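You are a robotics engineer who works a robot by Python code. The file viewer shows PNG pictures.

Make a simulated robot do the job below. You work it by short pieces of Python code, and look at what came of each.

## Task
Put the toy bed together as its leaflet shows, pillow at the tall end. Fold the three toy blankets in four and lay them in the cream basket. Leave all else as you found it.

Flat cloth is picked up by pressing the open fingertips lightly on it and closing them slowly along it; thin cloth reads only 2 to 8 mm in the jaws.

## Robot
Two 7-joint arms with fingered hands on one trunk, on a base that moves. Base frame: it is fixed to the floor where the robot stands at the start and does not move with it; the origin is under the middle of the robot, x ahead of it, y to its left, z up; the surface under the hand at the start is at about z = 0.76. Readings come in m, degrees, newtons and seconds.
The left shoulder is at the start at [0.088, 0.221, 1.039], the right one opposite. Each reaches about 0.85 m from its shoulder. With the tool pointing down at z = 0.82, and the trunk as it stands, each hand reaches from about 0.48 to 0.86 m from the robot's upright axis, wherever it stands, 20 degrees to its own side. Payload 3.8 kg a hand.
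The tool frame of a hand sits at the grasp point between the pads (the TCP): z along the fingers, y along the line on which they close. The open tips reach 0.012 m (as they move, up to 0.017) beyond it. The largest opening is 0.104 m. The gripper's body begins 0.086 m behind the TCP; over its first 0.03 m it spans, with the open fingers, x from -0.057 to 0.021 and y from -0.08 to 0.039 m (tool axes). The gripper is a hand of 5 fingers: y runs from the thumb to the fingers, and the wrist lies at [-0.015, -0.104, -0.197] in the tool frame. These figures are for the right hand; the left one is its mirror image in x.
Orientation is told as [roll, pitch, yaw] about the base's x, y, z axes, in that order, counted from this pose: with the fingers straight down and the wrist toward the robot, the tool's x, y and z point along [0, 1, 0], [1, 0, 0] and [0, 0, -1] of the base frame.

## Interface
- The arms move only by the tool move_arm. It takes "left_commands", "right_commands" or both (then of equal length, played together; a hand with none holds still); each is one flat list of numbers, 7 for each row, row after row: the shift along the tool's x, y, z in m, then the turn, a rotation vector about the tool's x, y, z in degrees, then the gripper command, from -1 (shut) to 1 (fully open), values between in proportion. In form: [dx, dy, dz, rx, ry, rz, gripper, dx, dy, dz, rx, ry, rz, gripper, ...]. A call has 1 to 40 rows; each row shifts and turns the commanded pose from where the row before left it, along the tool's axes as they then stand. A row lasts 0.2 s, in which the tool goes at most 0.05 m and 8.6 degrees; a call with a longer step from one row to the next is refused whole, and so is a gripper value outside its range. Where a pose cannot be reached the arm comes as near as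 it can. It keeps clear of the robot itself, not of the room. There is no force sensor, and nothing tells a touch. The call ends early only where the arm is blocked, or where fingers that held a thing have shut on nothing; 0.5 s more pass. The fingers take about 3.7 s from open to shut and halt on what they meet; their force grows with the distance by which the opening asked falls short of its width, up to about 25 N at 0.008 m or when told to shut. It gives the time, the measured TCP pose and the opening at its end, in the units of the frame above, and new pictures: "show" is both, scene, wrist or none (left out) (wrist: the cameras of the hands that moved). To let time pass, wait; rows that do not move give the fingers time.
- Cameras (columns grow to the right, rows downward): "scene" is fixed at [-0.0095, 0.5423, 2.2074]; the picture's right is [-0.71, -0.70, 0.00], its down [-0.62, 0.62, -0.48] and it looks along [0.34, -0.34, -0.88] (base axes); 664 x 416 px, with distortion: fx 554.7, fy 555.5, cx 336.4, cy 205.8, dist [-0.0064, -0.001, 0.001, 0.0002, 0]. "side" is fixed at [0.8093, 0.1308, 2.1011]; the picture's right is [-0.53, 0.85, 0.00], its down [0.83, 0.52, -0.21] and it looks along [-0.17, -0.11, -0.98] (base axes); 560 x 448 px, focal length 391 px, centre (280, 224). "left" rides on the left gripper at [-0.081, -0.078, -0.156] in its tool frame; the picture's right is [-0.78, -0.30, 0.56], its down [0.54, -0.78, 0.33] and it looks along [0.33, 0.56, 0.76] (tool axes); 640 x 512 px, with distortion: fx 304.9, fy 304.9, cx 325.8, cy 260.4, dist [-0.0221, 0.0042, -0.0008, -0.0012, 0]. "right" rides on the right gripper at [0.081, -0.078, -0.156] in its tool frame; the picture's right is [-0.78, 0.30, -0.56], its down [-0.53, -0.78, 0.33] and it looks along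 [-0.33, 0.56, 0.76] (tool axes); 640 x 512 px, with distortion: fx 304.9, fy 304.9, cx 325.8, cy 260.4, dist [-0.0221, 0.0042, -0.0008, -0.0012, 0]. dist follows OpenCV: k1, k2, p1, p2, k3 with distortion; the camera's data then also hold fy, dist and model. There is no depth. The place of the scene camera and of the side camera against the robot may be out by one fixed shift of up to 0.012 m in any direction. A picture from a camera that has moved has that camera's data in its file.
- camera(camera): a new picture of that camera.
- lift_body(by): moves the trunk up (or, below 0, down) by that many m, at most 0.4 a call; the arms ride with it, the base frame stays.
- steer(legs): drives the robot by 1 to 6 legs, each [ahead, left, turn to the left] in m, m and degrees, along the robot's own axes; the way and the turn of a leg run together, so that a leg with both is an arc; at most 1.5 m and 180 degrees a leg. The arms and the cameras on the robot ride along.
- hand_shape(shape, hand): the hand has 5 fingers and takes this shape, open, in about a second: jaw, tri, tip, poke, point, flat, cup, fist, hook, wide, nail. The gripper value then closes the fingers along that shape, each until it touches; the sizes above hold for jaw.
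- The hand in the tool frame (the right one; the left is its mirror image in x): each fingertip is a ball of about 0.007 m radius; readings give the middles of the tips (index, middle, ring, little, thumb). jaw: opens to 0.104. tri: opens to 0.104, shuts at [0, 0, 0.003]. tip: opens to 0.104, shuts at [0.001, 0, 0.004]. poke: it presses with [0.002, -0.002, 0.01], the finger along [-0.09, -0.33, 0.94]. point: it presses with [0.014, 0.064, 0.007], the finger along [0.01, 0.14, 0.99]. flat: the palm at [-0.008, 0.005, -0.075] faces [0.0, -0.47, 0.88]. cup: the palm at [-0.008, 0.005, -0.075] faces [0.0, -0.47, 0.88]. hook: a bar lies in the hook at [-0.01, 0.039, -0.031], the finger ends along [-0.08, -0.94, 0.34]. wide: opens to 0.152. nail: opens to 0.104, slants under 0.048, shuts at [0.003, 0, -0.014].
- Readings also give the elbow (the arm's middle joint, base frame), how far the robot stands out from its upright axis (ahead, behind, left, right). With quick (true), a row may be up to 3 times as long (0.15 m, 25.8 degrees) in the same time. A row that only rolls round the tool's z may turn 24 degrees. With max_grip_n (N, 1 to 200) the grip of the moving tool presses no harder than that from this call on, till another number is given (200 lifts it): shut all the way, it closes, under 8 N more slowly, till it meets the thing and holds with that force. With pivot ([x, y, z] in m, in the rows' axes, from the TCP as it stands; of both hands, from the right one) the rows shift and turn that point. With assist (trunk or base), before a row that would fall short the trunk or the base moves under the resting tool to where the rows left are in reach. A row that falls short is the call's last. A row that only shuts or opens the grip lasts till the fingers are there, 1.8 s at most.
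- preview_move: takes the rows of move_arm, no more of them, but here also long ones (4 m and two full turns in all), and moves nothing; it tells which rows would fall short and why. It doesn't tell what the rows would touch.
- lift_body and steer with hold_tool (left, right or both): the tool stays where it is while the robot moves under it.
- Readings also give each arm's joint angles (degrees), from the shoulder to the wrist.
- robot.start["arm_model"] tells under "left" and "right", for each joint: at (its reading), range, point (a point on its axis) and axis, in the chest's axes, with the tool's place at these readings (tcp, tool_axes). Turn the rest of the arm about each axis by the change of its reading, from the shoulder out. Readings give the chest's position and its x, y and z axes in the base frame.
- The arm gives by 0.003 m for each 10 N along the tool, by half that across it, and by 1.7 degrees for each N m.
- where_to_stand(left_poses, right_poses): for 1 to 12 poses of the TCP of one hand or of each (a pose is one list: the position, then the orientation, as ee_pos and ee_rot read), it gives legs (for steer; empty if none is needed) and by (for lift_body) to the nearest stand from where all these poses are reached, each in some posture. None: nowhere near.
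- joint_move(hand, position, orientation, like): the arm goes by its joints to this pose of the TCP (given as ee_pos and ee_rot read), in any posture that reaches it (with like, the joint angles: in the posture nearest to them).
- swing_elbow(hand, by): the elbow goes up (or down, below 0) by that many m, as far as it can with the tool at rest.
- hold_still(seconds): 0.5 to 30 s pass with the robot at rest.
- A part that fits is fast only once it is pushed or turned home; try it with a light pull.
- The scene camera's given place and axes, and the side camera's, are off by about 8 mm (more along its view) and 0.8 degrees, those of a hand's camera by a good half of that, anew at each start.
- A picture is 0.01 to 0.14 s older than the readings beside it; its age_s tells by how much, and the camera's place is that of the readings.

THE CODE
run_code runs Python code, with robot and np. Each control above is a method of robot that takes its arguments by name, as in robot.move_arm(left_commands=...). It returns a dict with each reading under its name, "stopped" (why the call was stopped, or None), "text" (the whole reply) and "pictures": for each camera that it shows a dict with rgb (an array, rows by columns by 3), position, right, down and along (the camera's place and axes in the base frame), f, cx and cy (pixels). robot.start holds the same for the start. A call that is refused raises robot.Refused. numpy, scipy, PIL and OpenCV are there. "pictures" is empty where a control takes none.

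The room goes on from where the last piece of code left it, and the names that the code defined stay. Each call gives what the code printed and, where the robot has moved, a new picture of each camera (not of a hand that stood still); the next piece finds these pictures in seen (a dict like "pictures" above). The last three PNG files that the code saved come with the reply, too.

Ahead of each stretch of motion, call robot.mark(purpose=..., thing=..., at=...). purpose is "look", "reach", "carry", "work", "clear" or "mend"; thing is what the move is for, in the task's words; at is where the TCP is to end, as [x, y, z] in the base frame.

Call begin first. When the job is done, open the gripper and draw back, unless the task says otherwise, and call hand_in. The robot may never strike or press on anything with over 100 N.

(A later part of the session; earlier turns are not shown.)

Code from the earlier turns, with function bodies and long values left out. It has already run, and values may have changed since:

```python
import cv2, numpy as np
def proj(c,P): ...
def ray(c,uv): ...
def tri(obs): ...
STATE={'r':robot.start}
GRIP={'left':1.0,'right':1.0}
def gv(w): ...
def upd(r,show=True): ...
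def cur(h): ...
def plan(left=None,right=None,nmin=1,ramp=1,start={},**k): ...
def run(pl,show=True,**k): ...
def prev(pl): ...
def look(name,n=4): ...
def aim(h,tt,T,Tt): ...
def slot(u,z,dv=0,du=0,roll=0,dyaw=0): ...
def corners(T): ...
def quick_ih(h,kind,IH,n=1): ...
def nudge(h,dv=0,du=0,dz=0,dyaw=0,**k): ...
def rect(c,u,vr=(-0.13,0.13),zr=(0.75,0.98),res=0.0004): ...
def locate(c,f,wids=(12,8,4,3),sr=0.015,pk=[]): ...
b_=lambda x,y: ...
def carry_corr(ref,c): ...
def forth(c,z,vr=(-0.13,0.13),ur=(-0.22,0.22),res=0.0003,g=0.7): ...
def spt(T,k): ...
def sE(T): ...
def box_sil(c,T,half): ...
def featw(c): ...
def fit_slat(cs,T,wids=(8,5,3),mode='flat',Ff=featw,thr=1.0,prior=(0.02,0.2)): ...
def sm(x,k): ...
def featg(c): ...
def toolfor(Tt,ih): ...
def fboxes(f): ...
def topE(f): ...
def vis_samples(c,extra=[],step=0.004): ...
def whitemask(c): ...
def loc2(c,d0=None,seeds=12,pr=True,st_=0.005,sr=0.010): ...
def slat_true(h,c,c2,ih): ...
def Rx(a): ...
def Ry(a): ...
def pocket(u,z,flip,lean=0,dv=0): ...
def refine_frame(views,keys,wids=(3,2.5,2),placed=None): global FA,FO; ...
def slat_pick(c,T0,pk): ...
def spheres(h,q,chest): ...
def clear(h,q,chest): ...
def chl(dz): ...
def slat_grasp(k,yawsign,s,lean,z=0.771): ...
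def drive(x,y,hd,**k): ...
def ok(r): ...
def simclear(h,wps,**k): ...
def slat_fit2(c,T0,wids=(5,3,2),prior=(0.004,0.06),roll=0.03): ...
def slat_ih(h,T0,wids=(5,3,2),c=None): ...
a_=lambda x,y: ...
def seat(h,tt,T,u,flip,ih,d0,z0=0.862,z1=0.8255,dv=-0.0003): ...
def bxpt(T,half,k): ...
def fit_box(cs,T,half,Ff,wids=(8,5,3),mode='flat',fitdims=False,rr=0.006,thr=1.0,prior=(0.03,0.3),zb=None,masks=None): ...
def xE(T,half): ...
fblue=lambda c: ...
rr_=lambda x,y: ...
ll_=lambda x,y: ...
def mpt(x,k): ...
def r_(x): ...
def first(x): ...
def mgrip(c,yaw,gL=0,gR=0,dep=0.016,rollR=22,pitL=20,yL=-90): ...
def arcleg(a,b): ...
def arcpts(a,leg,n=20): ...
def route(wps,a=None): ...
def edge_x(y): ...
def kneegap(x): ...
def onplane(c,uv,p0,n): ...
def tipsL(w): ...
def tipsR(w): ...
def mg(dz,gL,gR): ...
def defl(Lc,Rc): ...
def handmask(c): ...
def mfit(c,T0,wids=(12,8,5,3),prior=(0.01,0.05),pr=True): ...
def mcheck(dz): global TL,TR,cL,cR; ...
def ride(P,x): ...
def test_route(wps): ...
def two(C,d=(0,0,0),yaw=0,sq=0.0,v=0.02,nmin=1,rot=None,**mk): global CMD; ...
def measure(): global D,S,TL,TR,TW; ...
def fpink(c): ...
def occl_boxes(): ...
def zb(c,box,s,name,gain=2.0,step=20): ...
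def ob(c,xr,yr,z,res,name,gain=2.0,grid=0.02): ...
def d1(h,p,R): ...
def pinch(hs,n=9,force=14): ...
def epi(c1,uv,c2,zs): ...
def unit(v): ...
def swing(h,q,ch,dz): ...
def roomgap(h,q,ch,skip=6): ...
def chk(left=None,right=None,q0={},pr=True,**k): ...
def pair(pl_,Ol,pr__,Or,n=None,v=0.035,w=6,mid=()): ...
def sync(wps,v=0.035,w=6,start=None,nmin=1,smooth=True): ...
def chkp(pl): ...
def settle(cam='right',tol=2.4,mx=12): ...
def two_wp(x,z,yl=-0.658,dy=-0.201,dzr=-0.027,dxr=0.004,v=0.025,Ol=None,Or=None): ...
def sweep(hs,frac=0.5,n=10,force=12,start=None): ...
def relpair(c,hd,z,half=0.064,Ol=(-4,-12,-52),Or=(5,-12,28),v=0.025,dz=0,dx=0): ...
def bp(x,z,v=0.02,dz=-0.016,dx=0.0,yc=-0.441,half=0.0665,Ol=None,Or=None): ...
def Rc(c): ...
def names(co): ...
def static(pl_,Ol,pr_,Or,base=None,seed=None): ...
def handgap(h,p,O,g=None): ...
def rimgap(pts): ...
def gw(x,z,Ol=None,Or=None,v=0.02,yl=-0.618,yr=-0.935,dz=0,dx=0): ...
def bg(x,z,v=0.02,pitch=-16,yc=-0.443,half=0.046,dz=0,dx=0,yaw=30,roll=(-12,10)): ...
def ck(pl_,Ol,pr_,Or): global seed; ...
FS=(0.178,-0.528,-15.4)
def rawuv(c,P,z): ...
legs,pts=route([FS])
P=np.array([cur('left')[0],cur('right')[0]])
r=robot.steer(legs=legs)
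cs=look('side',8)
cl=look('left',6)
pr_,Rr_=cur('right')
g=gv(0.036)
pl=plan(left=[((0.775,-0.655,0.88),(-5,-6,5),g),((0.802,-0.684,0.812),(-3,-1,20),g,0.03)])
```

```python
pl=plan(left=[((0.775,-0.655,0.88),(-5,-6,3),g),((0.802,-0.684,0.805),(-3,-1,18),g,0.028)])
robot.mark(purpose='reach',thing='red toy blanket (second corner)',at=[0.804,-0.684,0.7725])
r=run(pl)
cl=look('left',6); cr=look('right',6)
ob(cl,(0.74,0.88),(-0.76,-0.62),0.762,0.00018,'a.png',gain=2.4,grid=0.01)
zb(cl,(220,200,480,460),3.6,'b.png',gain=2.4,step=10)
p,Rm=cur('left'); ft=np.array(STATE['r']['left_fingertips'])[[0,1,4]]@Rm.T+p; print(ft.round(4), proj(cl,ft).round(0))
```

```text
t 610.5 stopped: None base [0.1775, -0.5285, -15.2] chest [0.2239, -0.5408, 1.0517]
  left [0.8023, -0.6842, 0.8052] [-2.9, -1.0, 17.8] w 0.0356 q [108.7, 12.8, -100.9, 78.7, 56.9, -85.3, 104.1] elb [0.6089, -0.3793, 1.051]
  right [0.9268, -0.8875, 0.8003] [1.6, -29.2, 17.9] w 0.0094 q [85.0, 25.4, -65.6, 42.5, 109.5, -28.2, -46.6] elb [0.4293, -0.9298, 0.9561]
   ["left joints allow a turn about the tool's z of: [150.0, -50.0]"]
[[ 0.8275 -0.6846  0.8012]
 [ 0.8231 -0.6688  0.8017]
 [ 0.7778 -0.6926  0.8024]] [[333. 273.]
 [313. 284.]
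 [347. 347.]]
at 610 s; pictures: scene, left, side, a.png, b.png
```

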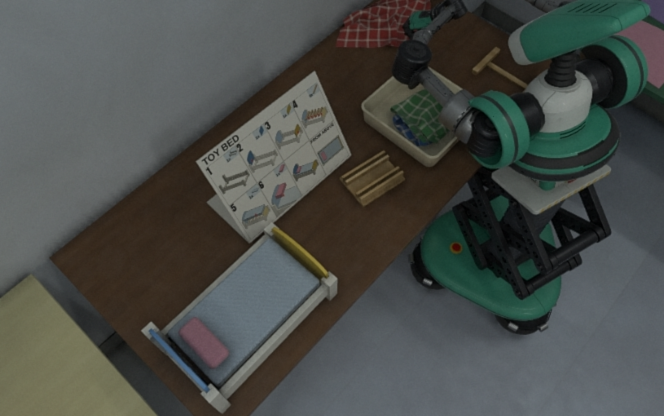

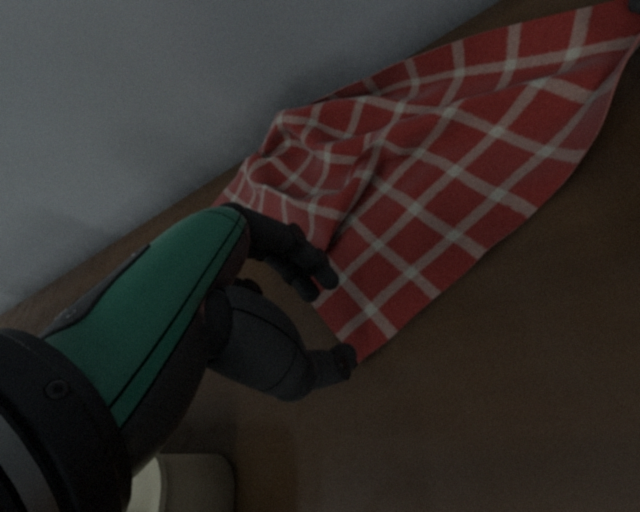

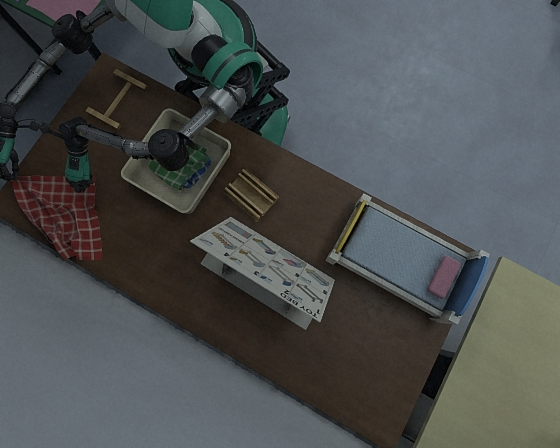

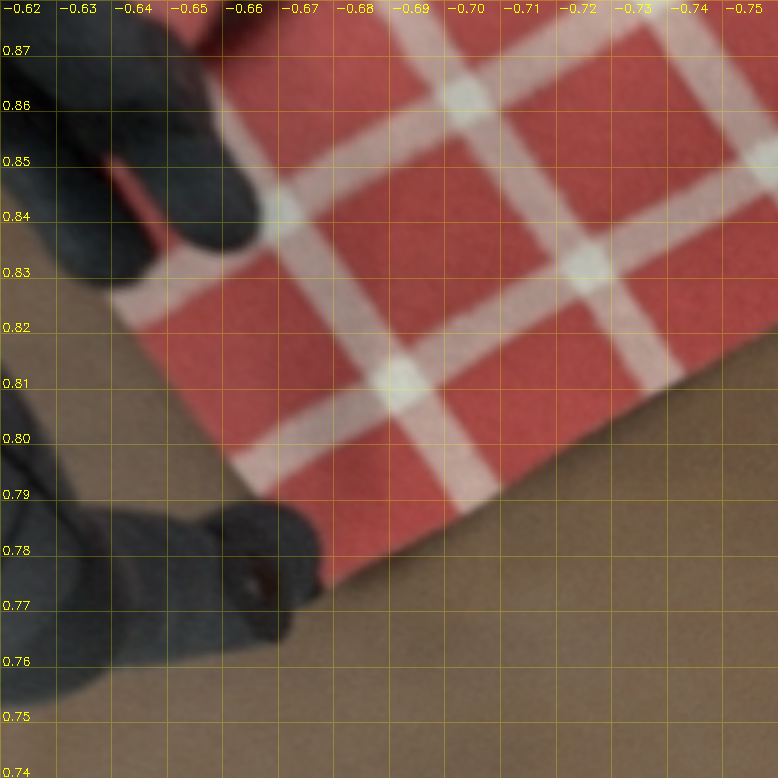

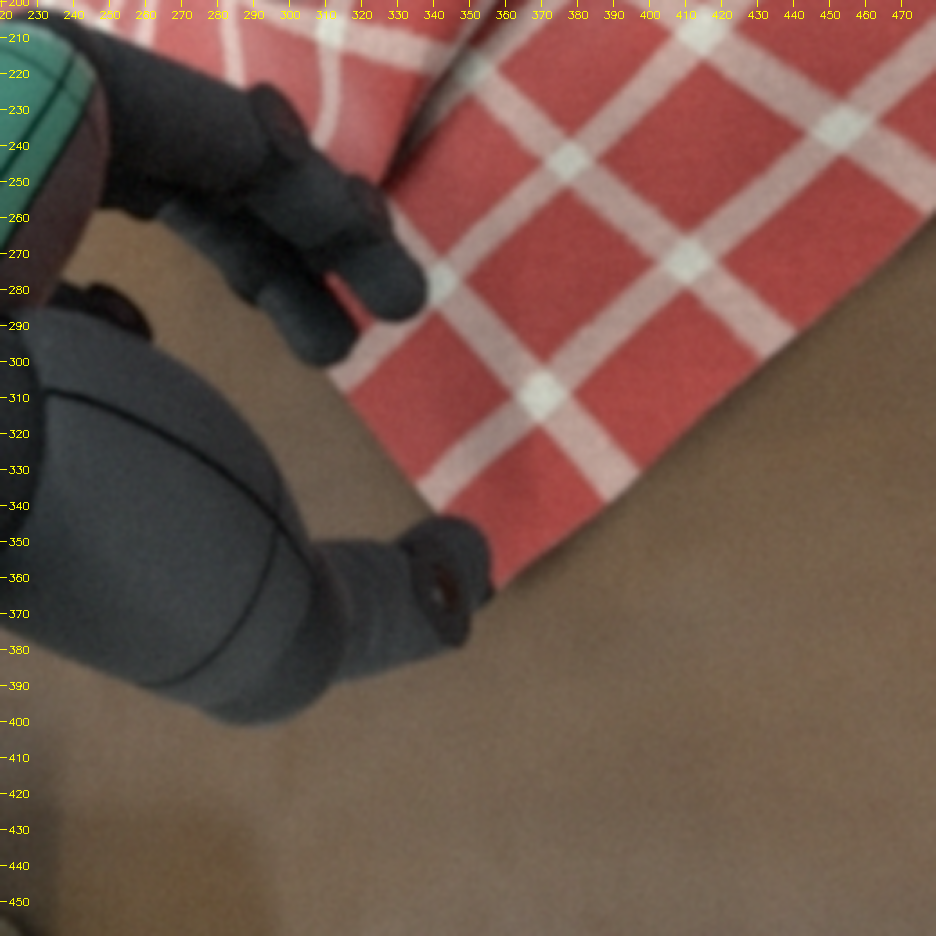

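```python
pl=plan(left=[((0.799,-0.685,0.7725),(-3,-1,18),g,0.008)])
r=run(pl,show=False)
cl=look('left',4); zb(cl,(220,200,480,460),3.4,'a.png',gain=2.4,step=10)
r=sweep('left',0.3,n=8,force=12); upd(r)
cl=look('left',4); zb(cl,(220,200,480,460),3.4,'b.png',gain=2.4,step=10)
```

```text
t 614.2 stopped: None base [0.1775, -0.5285, -15.2] chest [0.2236, -0.5408, 1.0517]
  left [0.8091, -0.6825, 0.7739] [-2.9, -1.0, 18.4] w 0.0086 q [105.3, 12.0, -101.9, 76.0, 54.2, -83.0, 104.8] elb [0.6079, -0.3831, 1.0329]
  right [0.9268, -0.8874, 0.8005] [1.6, -29.2, 17.9] w 0.0094 q [85.0, 25.3, -65.6, 42.4, 109.5, -28.2, -46.6] elb [0.4293, -0.9298, 0.9561]
   ["left joints allow a turn about the tool's z of: [140.0, -50.0]"]
at 614 s; pictures: scene, left, side, a.png, b.png
```

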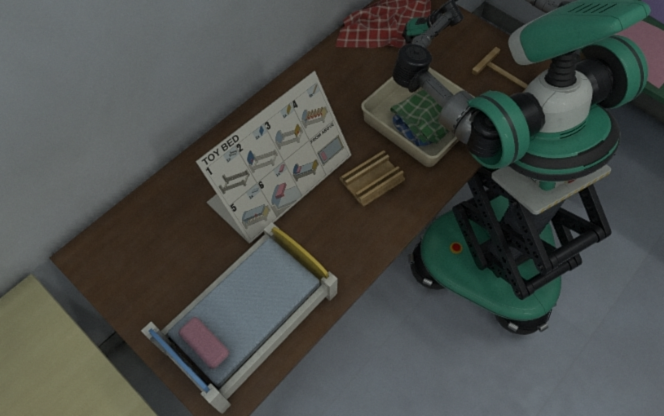

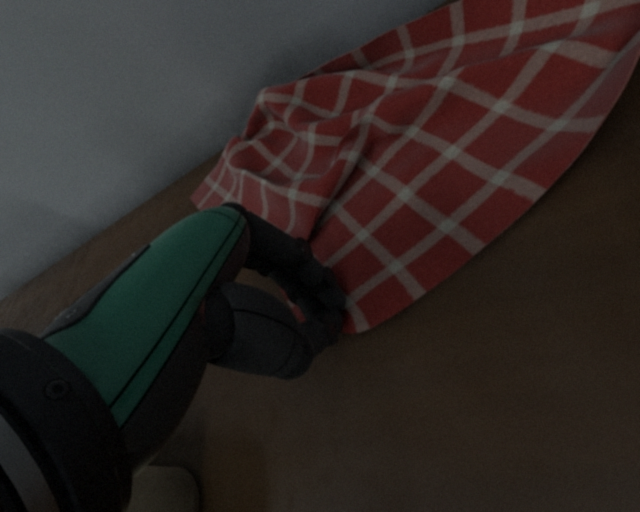

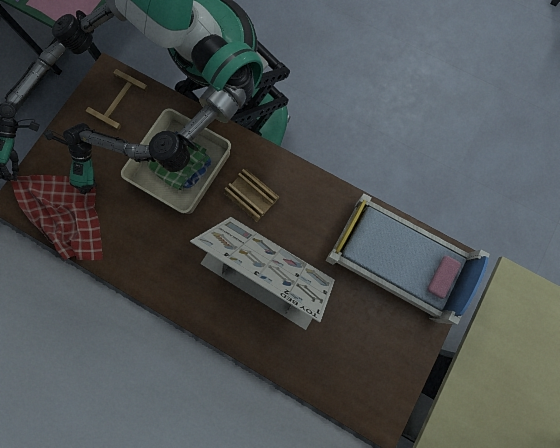

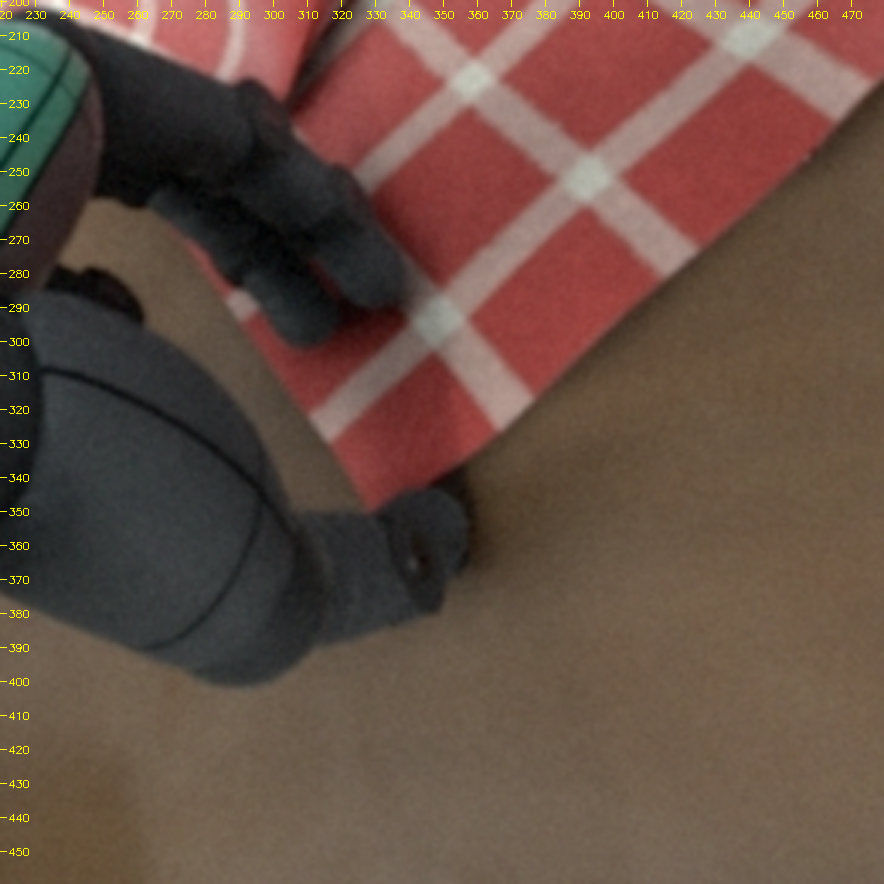

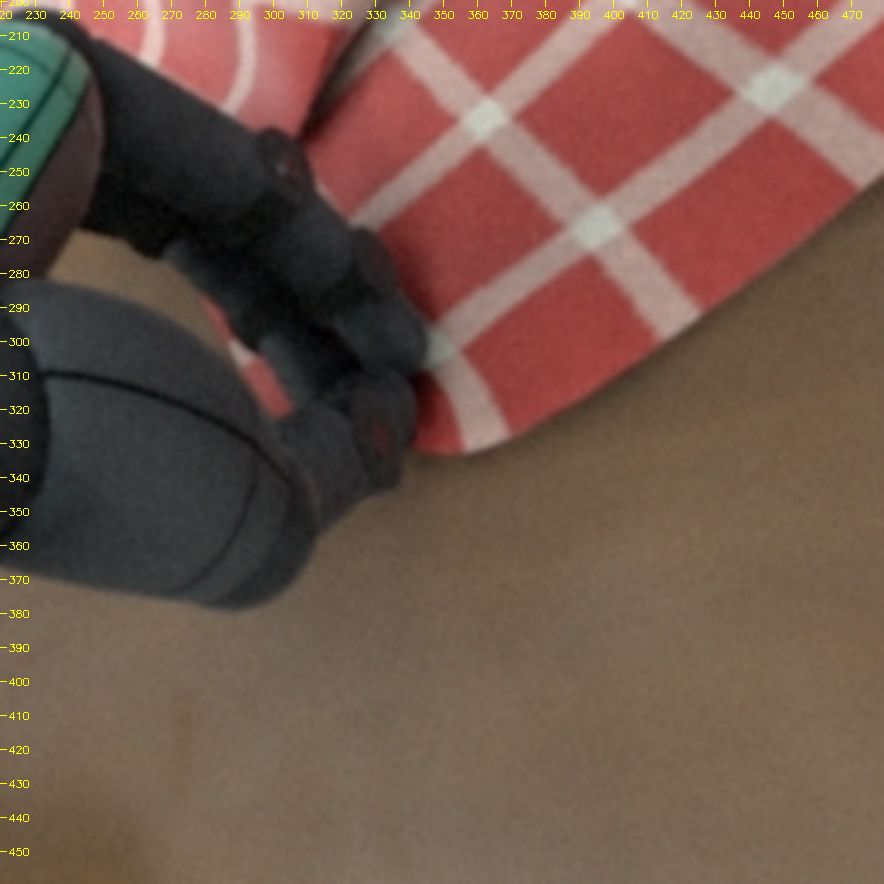

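```python
cl=look('left',12); cr=look('right',6); cs=look('side',10)
zb(cl,(270,260,390,370),8,'a.png',gain=4.0,step=10)
zb(cs,(55,150,115,210),14,'b.png',gain=2.6,step=10)
print(proj(cr,cur('left')[0])); print(STATE['r']['left_fingertips'])
```

```text
[[-447.3289808   104.18375918]]
[[-0.0078, 0.0075, 0.0027], [0.0092, 0.0086, 0.0027], [0.0251, -0.0039, -0.0655], [0.0366, -0.0055, -0.071], [-0.0012, -0.0027, 0.0]]
at 614 s; pictures: a.png, b.png
```

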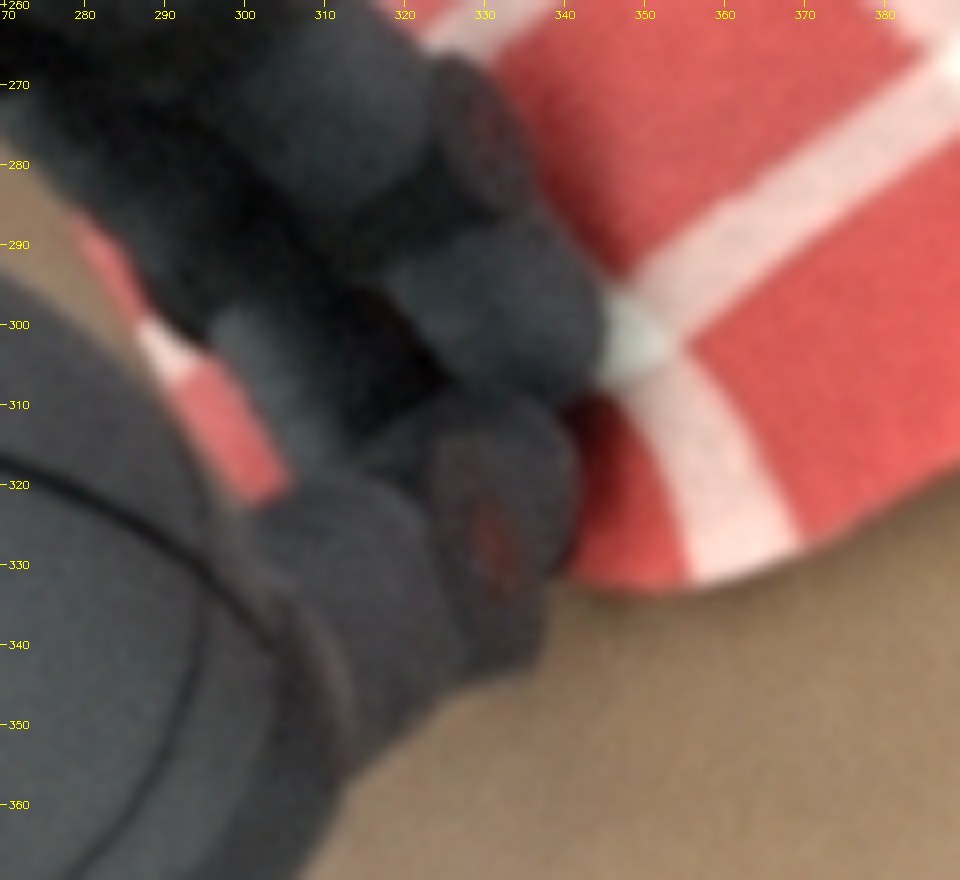

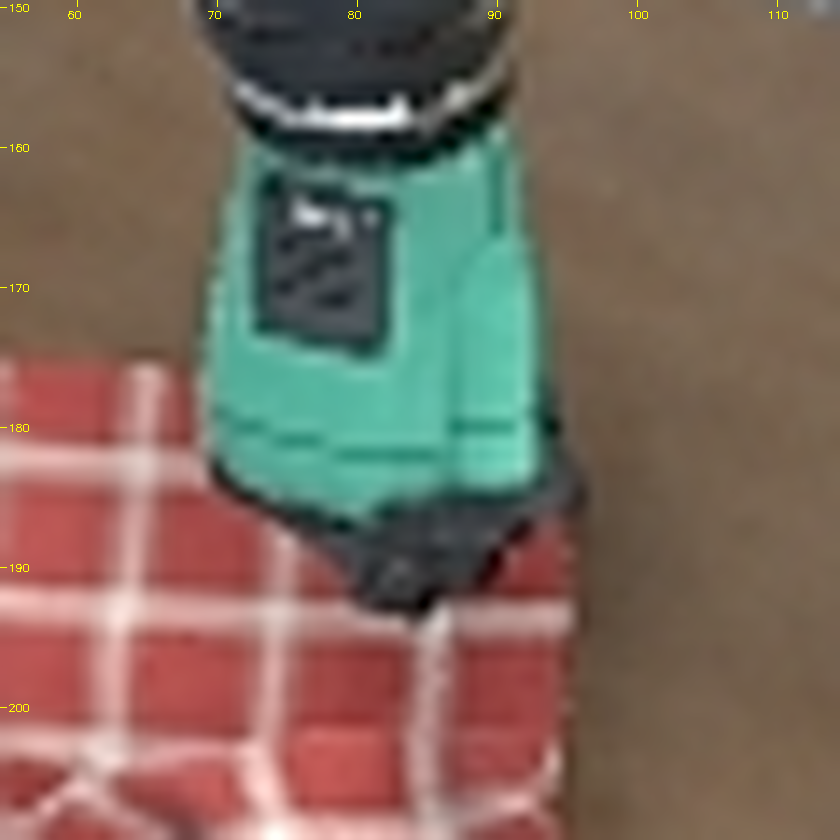

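```python
robot.mark(purpose='mend',thing='red toy blanket (second corner)',at=[0.799,-0.685,0.769])
pl=plan(left=[((0.806,-0.683,0.782),(-3,-3,18),gv(0.02),0.006),((0.798,-0.686,0.782),(-3,-4,18),gv(0.038),0.003)],nmin=6)
r=run(pl)
cl=look('left',6); zb(cl,(220,200,480,460),3.4,'a.png',gain=2.6,step=10)
ob(cl,(0.74,0.88),(-0.76,-0.62),0.764,0.00018,'b.png',gain=2.4,grid=0.01)
p,Rm=cur('left'); ft=np.array(STATE['r']['left_fingertips'])[[0,1,4]]@Rm.T+p; print(ft.round(4), proj(cl,ft).round(0))
```

```text
t 615.9 stopped: None base [0.1775, -0.5285, -15.2] chest [0.2234, -0.5407, 1.0531]
  left [0.7979, -0.6856, 0.7807] [-2.9, -3.9, 17.7] w 0.0389 q [106.6, 11.7, -103.5, 79.7, 52.6, -84.7, 108.0] elb [0.6081, -0.3842, 1.0409]
  right [0.9272, -0.8877, 0.8004] [1.6, -29.2, 17.9] w 0.0094 q [84.8, 25.0, -65.4, 41.8, 109.8, -28.3, -47.2] elb [0.43, -0.928, 0.957]
   ["left joints allow a turn about the tool's z of: [150.0, -60.0]"]
[[ 0.8252 -0.6864  0.7787]
 [ 0.8198 -0.6692  0.7781]
 [ 0.7727 -0.6938  0.7756]] [[333. 269.]
 [312. 283.]
 [348. 348.]]
at 616 s; pictures: scene, left, side, a.png, b.png
```

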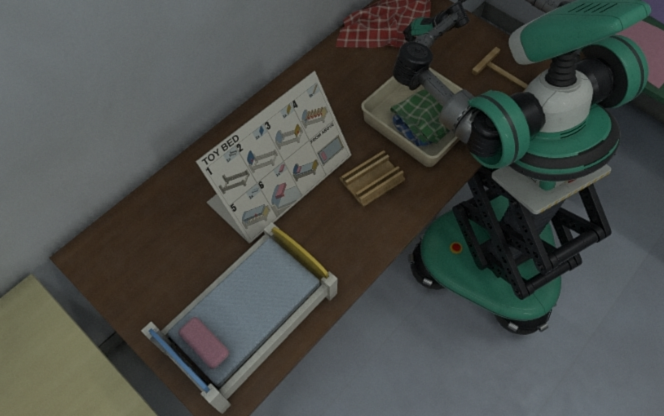

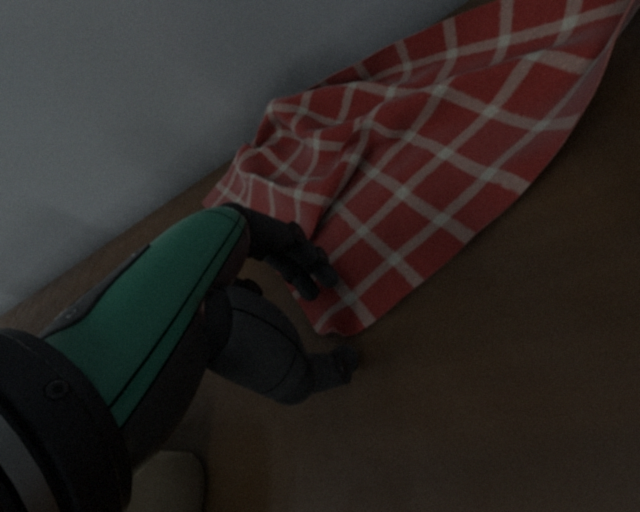

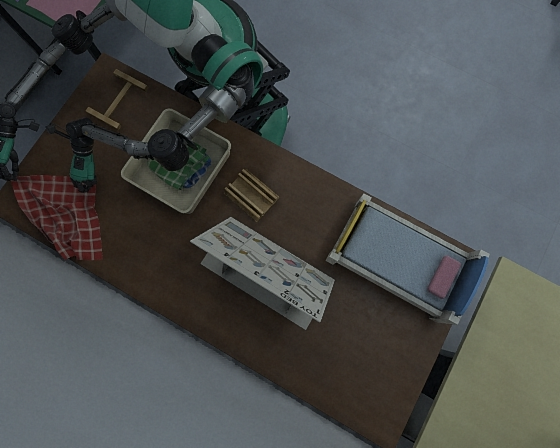

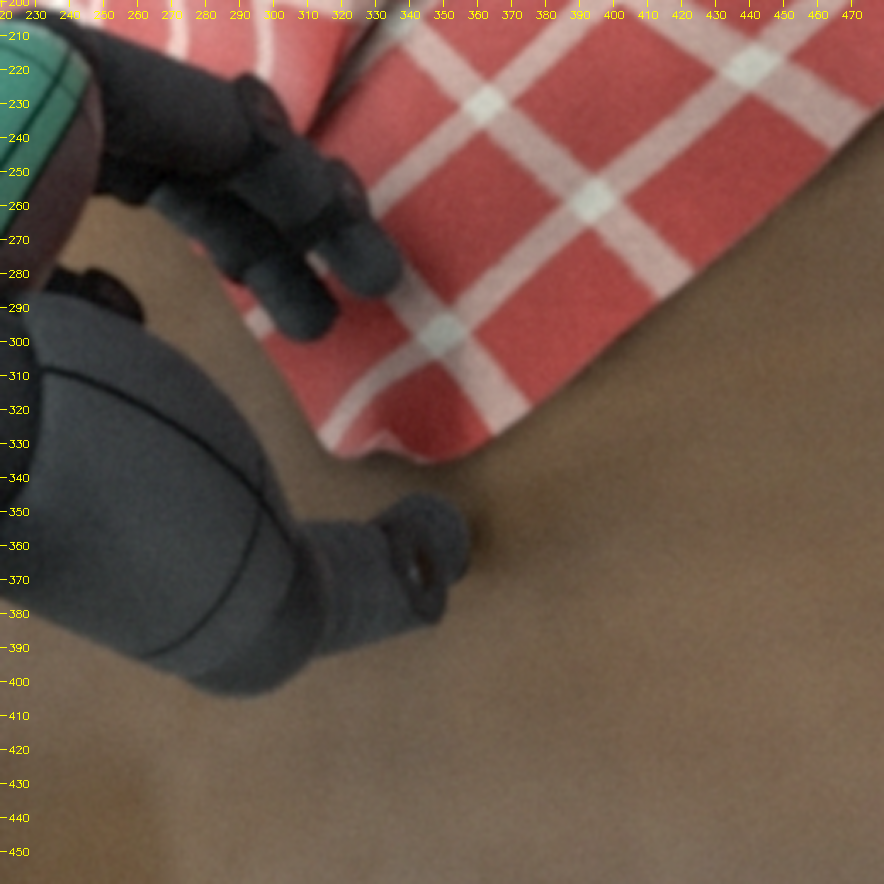

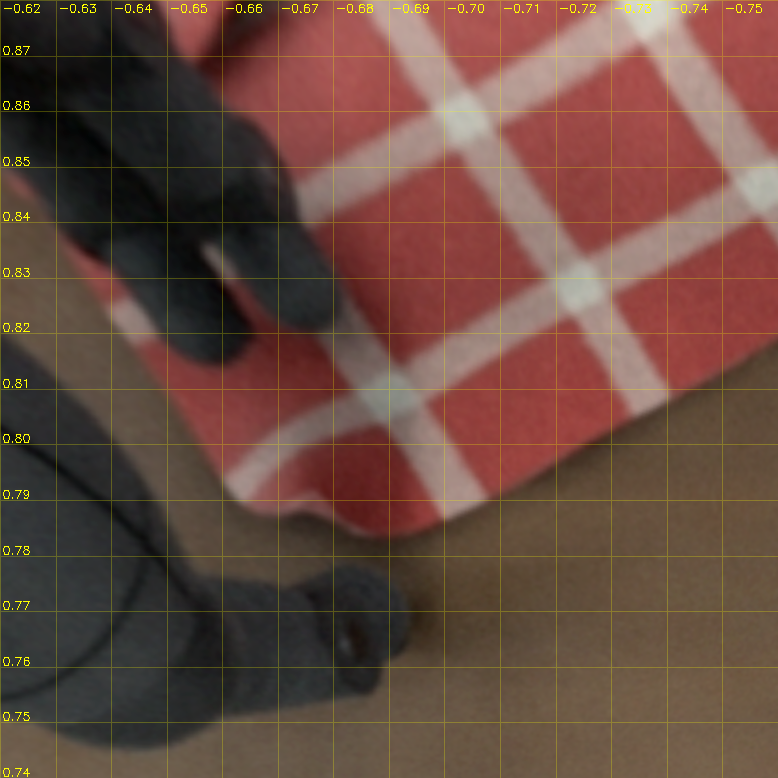

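```python
pl=plan(left=[((0.801,-0.688,0.7695),(-3,-4,20),GRIP['left'],0.006)],nmin=3)
r=run(pl,show=False); print(r['left_ee_pos'])
r=sweep('left',0.28,n=8,force=12); upd(r); print(r['left_fingertips'])
cl=look('left',8); zb(cl,(250,230,430,410),5,'a.png',gain=3.2,step=10)
```

```text
[0.7999, -0.6887, 0.775]
t 619.0 stopped: None base [0.1774, -0.5285, -15.2] chest [0.2228, -0.5406, 1.0534]
  left [0.8103, -0.6856, 0.7718] [-3.3, -3.9, 20.0] w 0.0101 q [105.0, 10.2, -103.3, 75.3, 51.9, -84.0, 108.2] elb [0.6058, -0.391, 1.0331]
  right [0.9265, -0.8875, 0.8008] [1.6, -29.2, 17.9] w 0.0094 q [84.8, 25.0, -65.3, 41.8, 109.8, -28.3, -47.3] elb [0.43, -0.928, 0.957]
   ["left joints allow a turn about the tool's z of: [150.0, -50.0]"]
[[-0.0085, 0.0105, 0.0025], [0.0089, 0.0076, 0.0022], [0.0246, -0.0039, -0.0665], [0.0367, -0.0059, -0.0714], [-0.0016, -0.0039, 0.0002]]
at 619 s; pictures: scene, left, side, a.png
```

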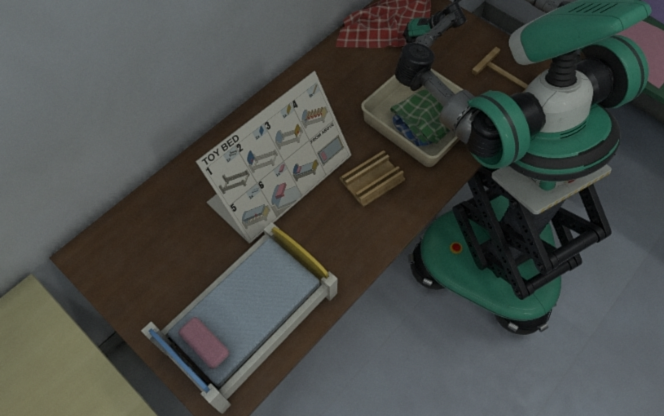

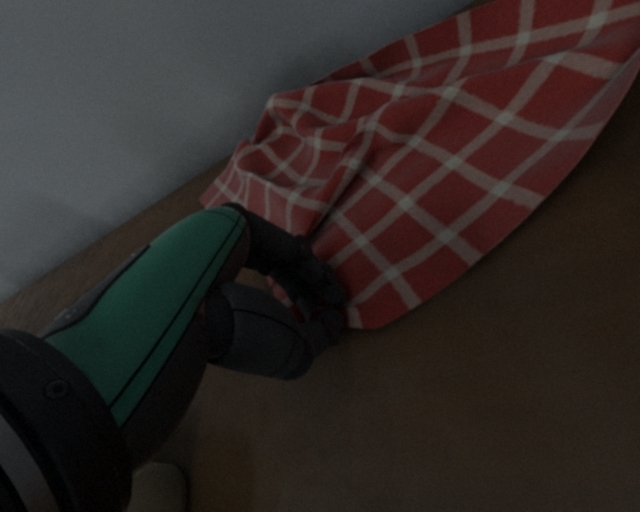

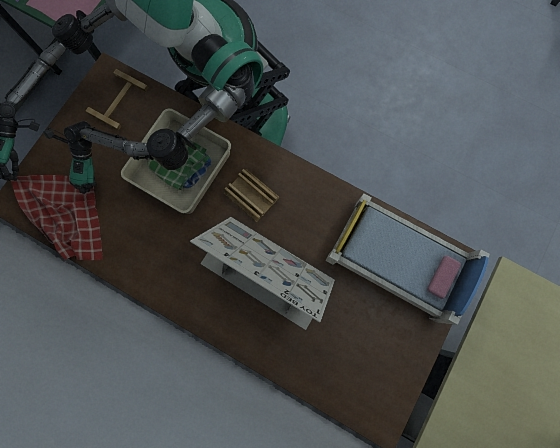

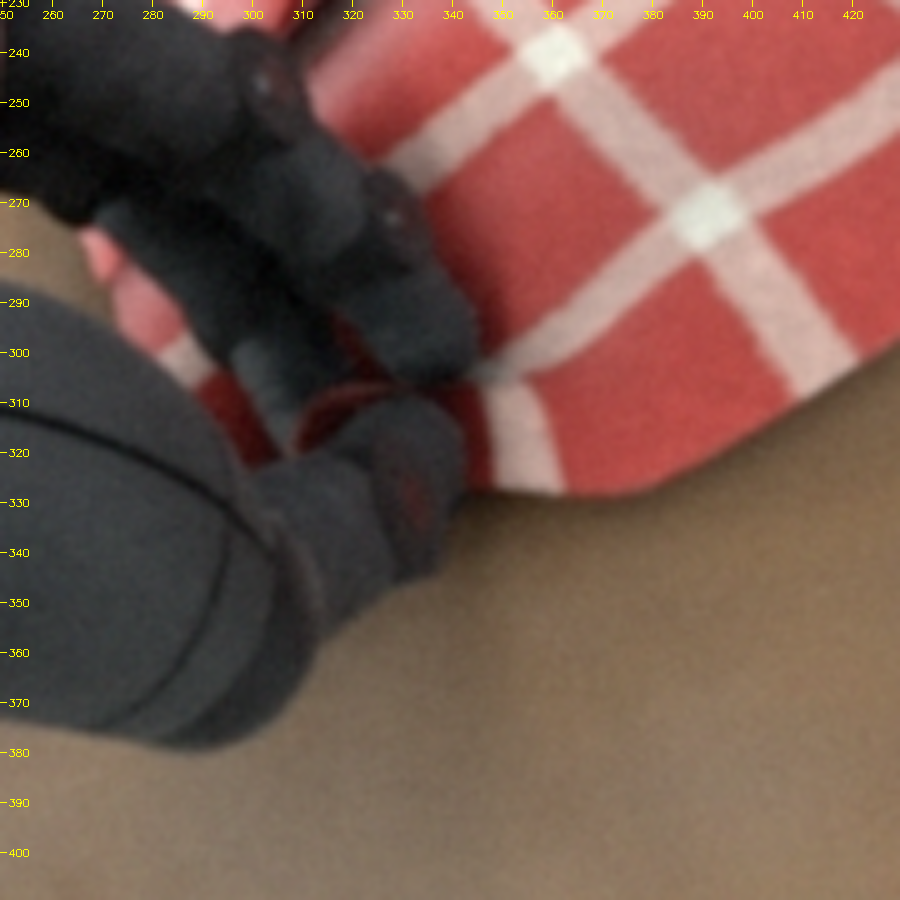

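```python
def rp(x,z,pitch=-22,v=0.025,yl=2,yr=-12,half=0.119,yc=-0.766,hd=0,rl=-12,rr=12,dz=0,dx=0):
    return relpair([x,yc],hd,z,half,(rl,pitch,yl),(rr,pitch,yr),v,dz,dx)
seed={h:STATE['r'][h+'_joint angles'] for h in('left','right')}
for yl,yr in[(2,-12),(-5,-15),(5,-5)]:
  print(yl,yr)
  for x,z,p in[(0.86,1.16,-30),(0.885,1.128,-30),(0.80,1.078,-22),(0.625,0.911,-5),(0.73,0.905,5),(0.835,0.794,14)]:
    w=rp(x,z,p,yl=yl,yr=yr); Q=static(*w[:4],seed=seed)
```

```text
2 -12
gapL 0.215 gapR 0.255 between 0.059 (np.int64(-6), np.int64(-6)) [0. 0.] [134.  27. -89.  85.  52. -77.  79.] [126.  39. -82.  72.  72. -51.  38.]
gapL 0.204 gapR 0.244 between 0.059 (np.int64(-6), np.int64(-6)) [0. 0.] [131.  27. -92.  84.  50. -73.  80.] [123.  37. -84.  69.  71. -47.  38.]
gapL 0.194 gapR 0.311 between 0.063 (np.int64(-6), np.int64(-6)) [0. 0.] [131.  32. -90. 101.  55. -83.  89.] [121.  51. -82.  91.  71. -56.  45.]
gapL 0.163 gapR 0.211 between 0.073 (np.int64(-6), np.int64(-6)) [0. 0.] [120.  32. -93. 129.  60. -94. 118.] [107.  81. -83. 127.  73. -59.  52.]
gapL 0.148 gapR 0.218 between 0.081 (np.int64(-6), np.int64(-6)) [0. 0.] [116.  34. -91. 107.  67. -82.  96.] [112.  56. -89.  95.  83. -64.  43.]
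gapL 0.096 gapR 0.114 between 0.087 (np.int64(-6), np.int64(-6)) [0. 0.] [104.  26. -94.  75.  71. -67.  76.] [102.  26. -92.  47.  92. -61.  23.]
-5 -15
gapL 0.205 gapR 0.256 between 0.072 (np.int64(-6), np.int64(-6)) [0. 0.] [133.  30. -88.  87.  55. -71.  73.] [126.  39. -82.  73.  68. -53.  43.]
gapL 0.194 gapR 0.245 between 0.072 (np.int64(-6), np.int64(-6)) [0. 0.] [130.  31. -91.  86.  52. -66.  74.] [124.  36. -84.  70.  67. -49.  43.]
gapL 0.186 gapR 0.312 between 0.075 (np.int64(-6), np.int64(-6)) [0. 0.] [130.  35. -89. 102.  57. -77.  83.] [121.  51. -82.  92.  68. -58.  49.]
gapL 0.156 gapR 0.211 between 0.082 (np.int64(-6), np.int64(-6)) [0. 0.] [120.  35. -93. 131.  59. -88. 111.] [107.  80. -82. 127.  70. -61.  56.]
gapL 0.146 gapR 0.218 between 0.087 (np.int64(-6), np.int64(-6)) [0. 0.] [115.  36. -91. 107.  68. -78.  89.] [113.  56. -90.  96.  81. -65.  47.]
gapL 0.098 gapR 0.114 between 0.091 (np.int64(-6), np.int64(-6)) [0. 0.] [104.  26. -94.  74.  74. -65.  67.] [103.  27. -93.  49.  91. -60.  27.]
5 -5
gapL 0.221 gapR 0.250 between 0.068 (np.int64(-6), np.int64(-6)) [0. 0.] [135.  25. -90.  84.  52. -80.  81.] [125.  39. -80.  69.  82. -49.  25.]
gapL 0.209 gapR 0.239 between 0.068 (np.int64(-6), np.int64(-6)) [0. 0.] [132.  25. -92.  83.  49. -76.  82.] [122.  37. -82.  65.  82. -45.  24.]
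gapL 0.198 gapR 0.319 between 0.071 (np.int64(-6), np.int64(-6)) [0. 0.] [131.  30. -91. 100.  55. -86.  91.] [120.  52. -81.  88.  80. -53.  33.]
gapL 0.167 gapR 0.211 between 0.079 (np.int64(-6), np.int64(-6)) [0. 0.] [120.  30. -93. 128.  60. -96. 120.] [107.  81. -83. 124.  79. -56.  41.]
gapL 0.150 gapR 0.218 between 0.084 (np.int64(-6), np.int64(-6)) [0. 0.] [116.  34. -91. 107.  66. -84.  99.] [111.  55. -88.  93.  87. -63.  33.]
gapL 0.095 gapR 0.114 between 0.089 (np.int64(-6), np.int64(-6)) [0. 0.] [104.  26. -94.  75.  70. -68.  80.] [102.  24. -90.  42.  95. -62.  12.]
at 619 s; pictures: none, as the robot has not moved
```

```python
def rp(x,z,pitch=-22,v=0.025,yl=3,yr=-15,half=0.118,yc=-0.766,hd=0,rl=-8,rr=8,dz=0,dx=0):
    return relpair([x,yc],hd,z,half,(rl,pitch,yl),(rr,pitch,yr),v,dz,dx)
pl=sync([((0.812,-0.684,0.815),(-4,-8,17),(0.912,-0.889,0.83),(3,-28,12),0.015),
         ((0.825,-0.662,0.95),(-6,-18,10),(0.87,-0.888,0.955),(6,-27,-2),0.028),
         rp(0.86,1.165,-30,0.028)])
chkp(pl); print(prev(pl))
robot.mark(purpose='carry',thing='red toy blanket',at=[0.86,-0.766,1.165])
r=run(pl); settle('left')
cl=look('left',5); cr=look('right',5); cc=look('scene',6); cs=look('side',6)
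zb(cl,(250,130,640,512),2.4,'a.png',gain=2.2)
zb(cr,(0,130,400,512),2.4,'b.png',gain=2.2)
zb(cc,(360,0,480,70),8,'c.png',gain=2.0,step=10)
```

```text
17 rows; gaps L,R,between, -err [ 0.079  0.059  0.024 -0.   ] {'left': ([133.0, 23.0, -86.0, 82.0, 50.0, -83.0, 75.0], [0.58, -0.32, 1.17]), 'right': ([119.0, 35.0, -70.0, 73.0, 58.0, -62.0, 40.0], [0.4, -0.97, 1.11])}
hand distance [0.2262 0.2363 0.236 ]
17 rows: ['every row is in reach']
True
t 622.9 stopped: None base [0.1775, -0.5285, -15.2] chest [0.2229, -0.5408, 1.054]
  left [0.859, -0.6489, 1.164] [-8.0, -30.2, 2.9] w 0.004 q [136.5, 23.4, -91.7, 82.3, 53.5, -80.2, 77.9] elb [0.573, -0.314, 1.1871]
  right [0.8608, -0.8841, 1.1647] [8.0, -29.9, -15.1] w 0.009 q [125.0, 36.5, -79.0, 72.5, 63.2, -58.0, 42.5] elb [0.39, -0.9711, 1.133]
   ["left joints allow a turn about the tool's z of: [110.0, -70.0]", "right joints allow a turn about the tool's z of: [80.0, -60.0]"]
settle 11 7
at 625 s; pictures: scene, right, left, side, a.png, b.png, c.png
```

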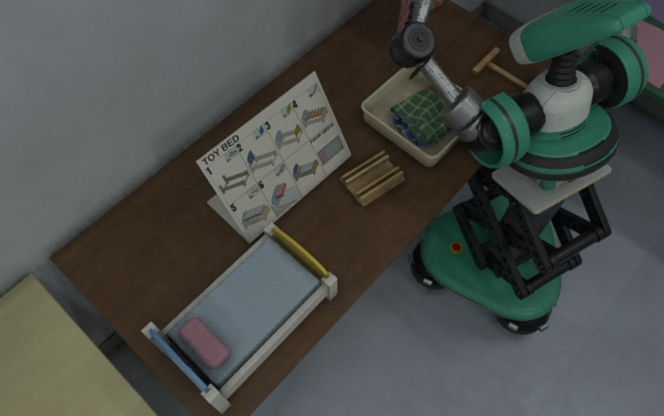

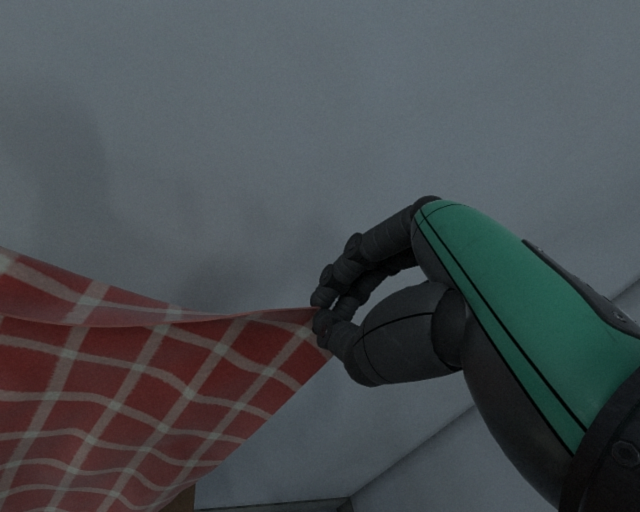

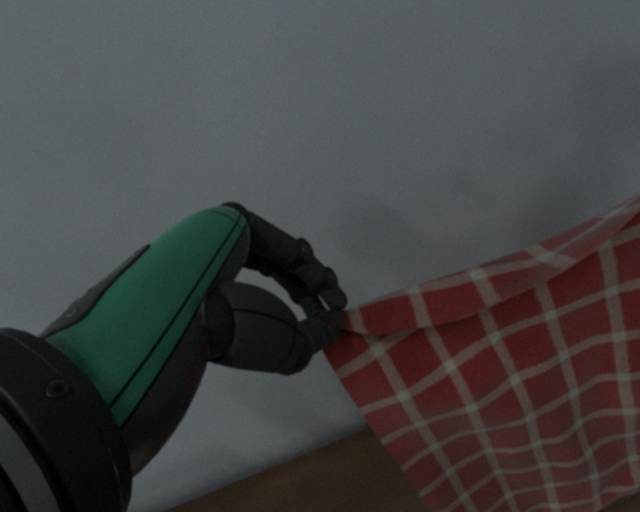

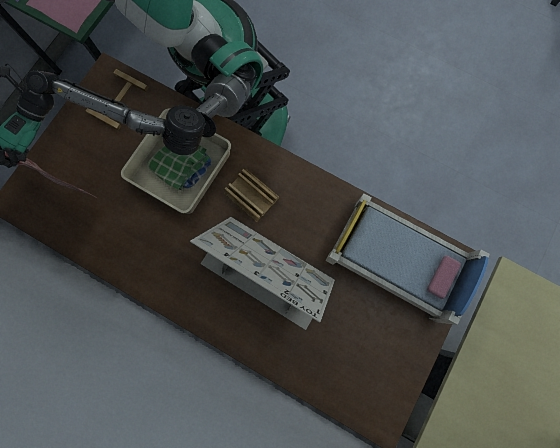

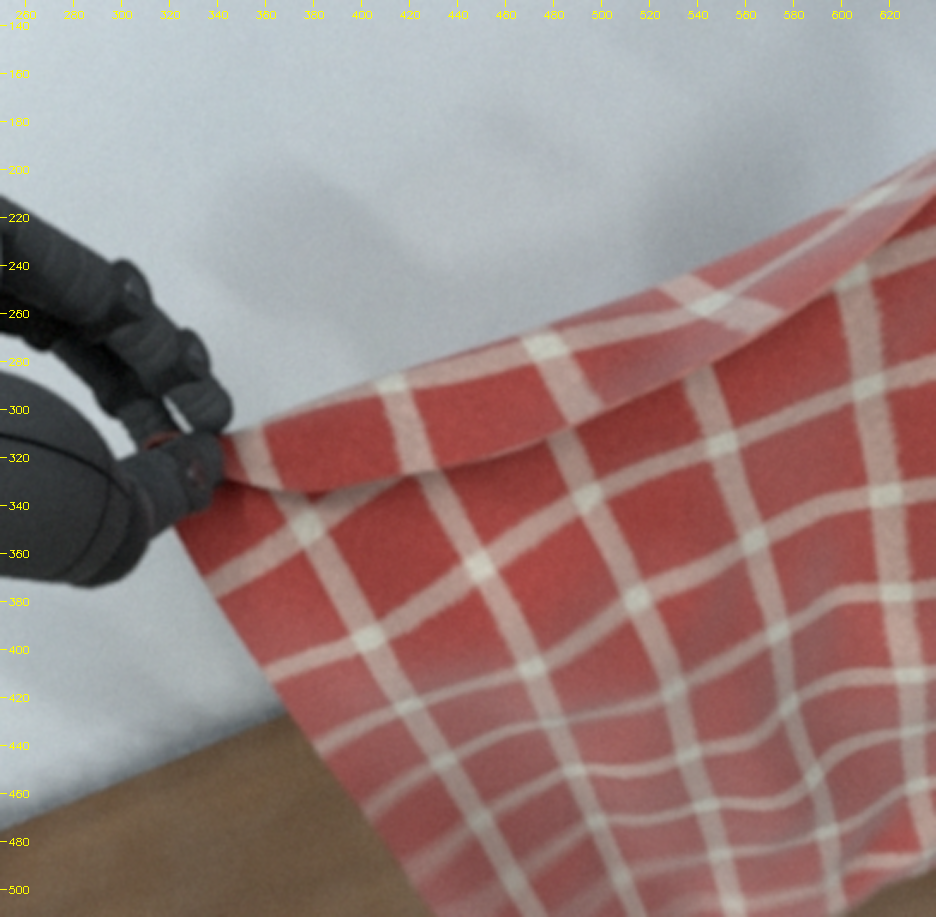

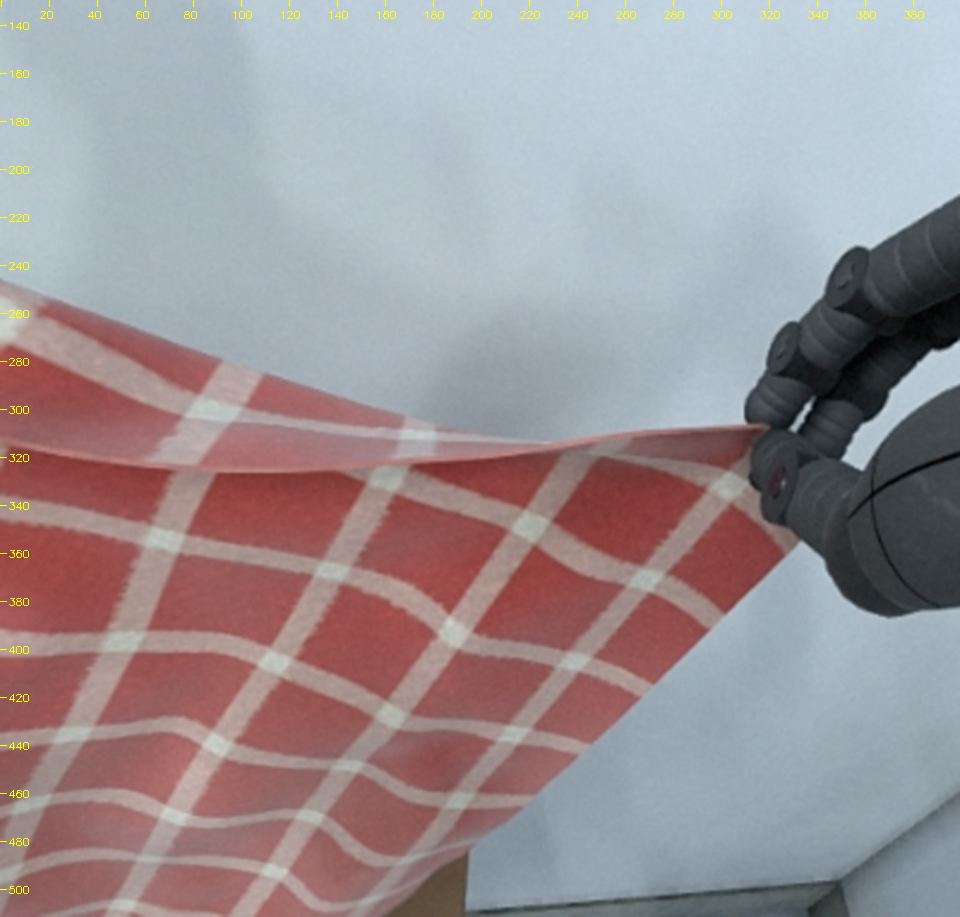

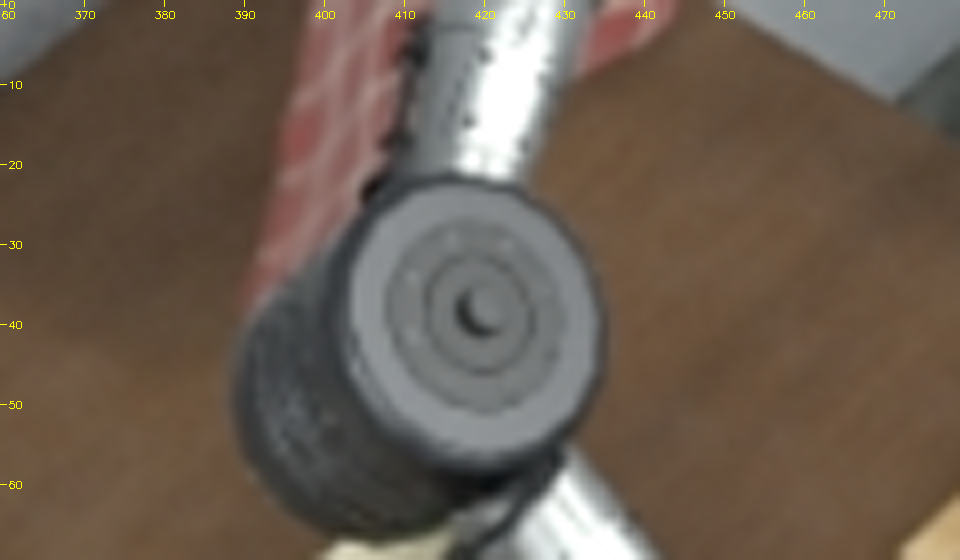

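```python
def onx(c,uv,x):
    d=ray(c,uv)[0]; t=(x-c['position'][0])/d[0]; return c['position']+t*d
def ony(c,uv,y):
    d=ray(c,uv)[0]; t=(y-c['position'][1])/d[1]; return c['position']+t*d
print('bottom-left side', ony(cs,(97,197),-0.635), ony(cs,(97,197),-0.645))
print('left cam bottom', onx(cl,(640,487),0.86), onx(cl,(603,509),0.86))
for uv in[(378,349),(403,396),(419,424),(434,447),(451,471),(464,497)]: print(onx(cl,uv,0.858).round(3))
for uv in[(304,332),(268,371),(238,405),(213,435),(191,463),(165,488)]: print(onx(cr,uv,0.858).round(3))
print('edges',onx(cl,(337,377),0.858).round(3),onx(cl,(383,442),0.858).round(3),onx(cr,(300,384),0.858).round(3),onx(cr,(243,441),0.858).round(3))
print('mid stripe', tri([(cl,(611,290)),(cr,(68,355))]), tri([(cl,(618,336)),(cr,(52,397))]))
```

```text
bottom-left side [ 0.83555753 -0.635       0.74110058] [ 0.8358634  -0.645       0.72334465]
left cam bottom [ 0.86       -0.79026353  0.79874124] [ 0.86       -0.75099653  0.76601477]
[ 0.858 -0.656  1.117]
[ 0.858 -0.649  1.063]
[ 0.858 -0.645  1.024]
[ 0.858 -0.642  0.985]
[ 0.858 -0.64   0.938]
[ 0.858 -0.633  0.882]
[ 0.858 -0.876  1.154]
[ 0.858 -0.872  1.113]
[ 0.858 -0.869  1.07 ]
[ 0.858 -0.867  1.027]
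[ 0.858 -0.867  0.978]
[ 0.858 -0.86   0.927]
edges [ 0.858 -0.618  1.108] [ 0.858 -0.608  1.016] [ 0.858 -0.9    1.106] [ 0.858 -0.894  1.021]
mid stripe (array([ 0.82047846, -0.77278913,  1.13815485]), [[-11.2, -9.9], [-3.9, 15.1]]) (array([ 0.81989333, -0.77114575,  1.10832404]), [[-11.2, -10.1], [-4.0, 14.9]])
at 625 s; pictures: none, as the robot has not moved
```

```python
cs=look('side',10); cl=look('left',6); cr=look('right',6)
P=np.array([cur('left')[0],[0.86,-0.635,0.815],[0.86,-0.625,0.815],[0.84,-0.625,0.815],[0.86,-0.90,0.815],cur('right')[0]])
print(proj(cs,P).round(1))
zb(cs,(0,130,120,220),8,'a.png',gain=2.4,step=10)
print(cl['position'],cr['position'])
zb(cl,(300,280,640,512),2.8,'b.png',gain=2.4)
zb(cr,(0,280,340,512),2.8,'c.png',gain=2.4)
```

```text
[[ 11.  155.8]
 [ 82.7 196.9]
 [ 85.  198.4]
 [ 88.6 193.6]
 [ 22.8 157.7]
 [-58.8 110.9]]
[ 0.70812077 -0.71134578  1.26445467] [ 0.7348583  -0.79061115  1.26983852]
at 625 s; pictures: a.png, b.png, c.png
```

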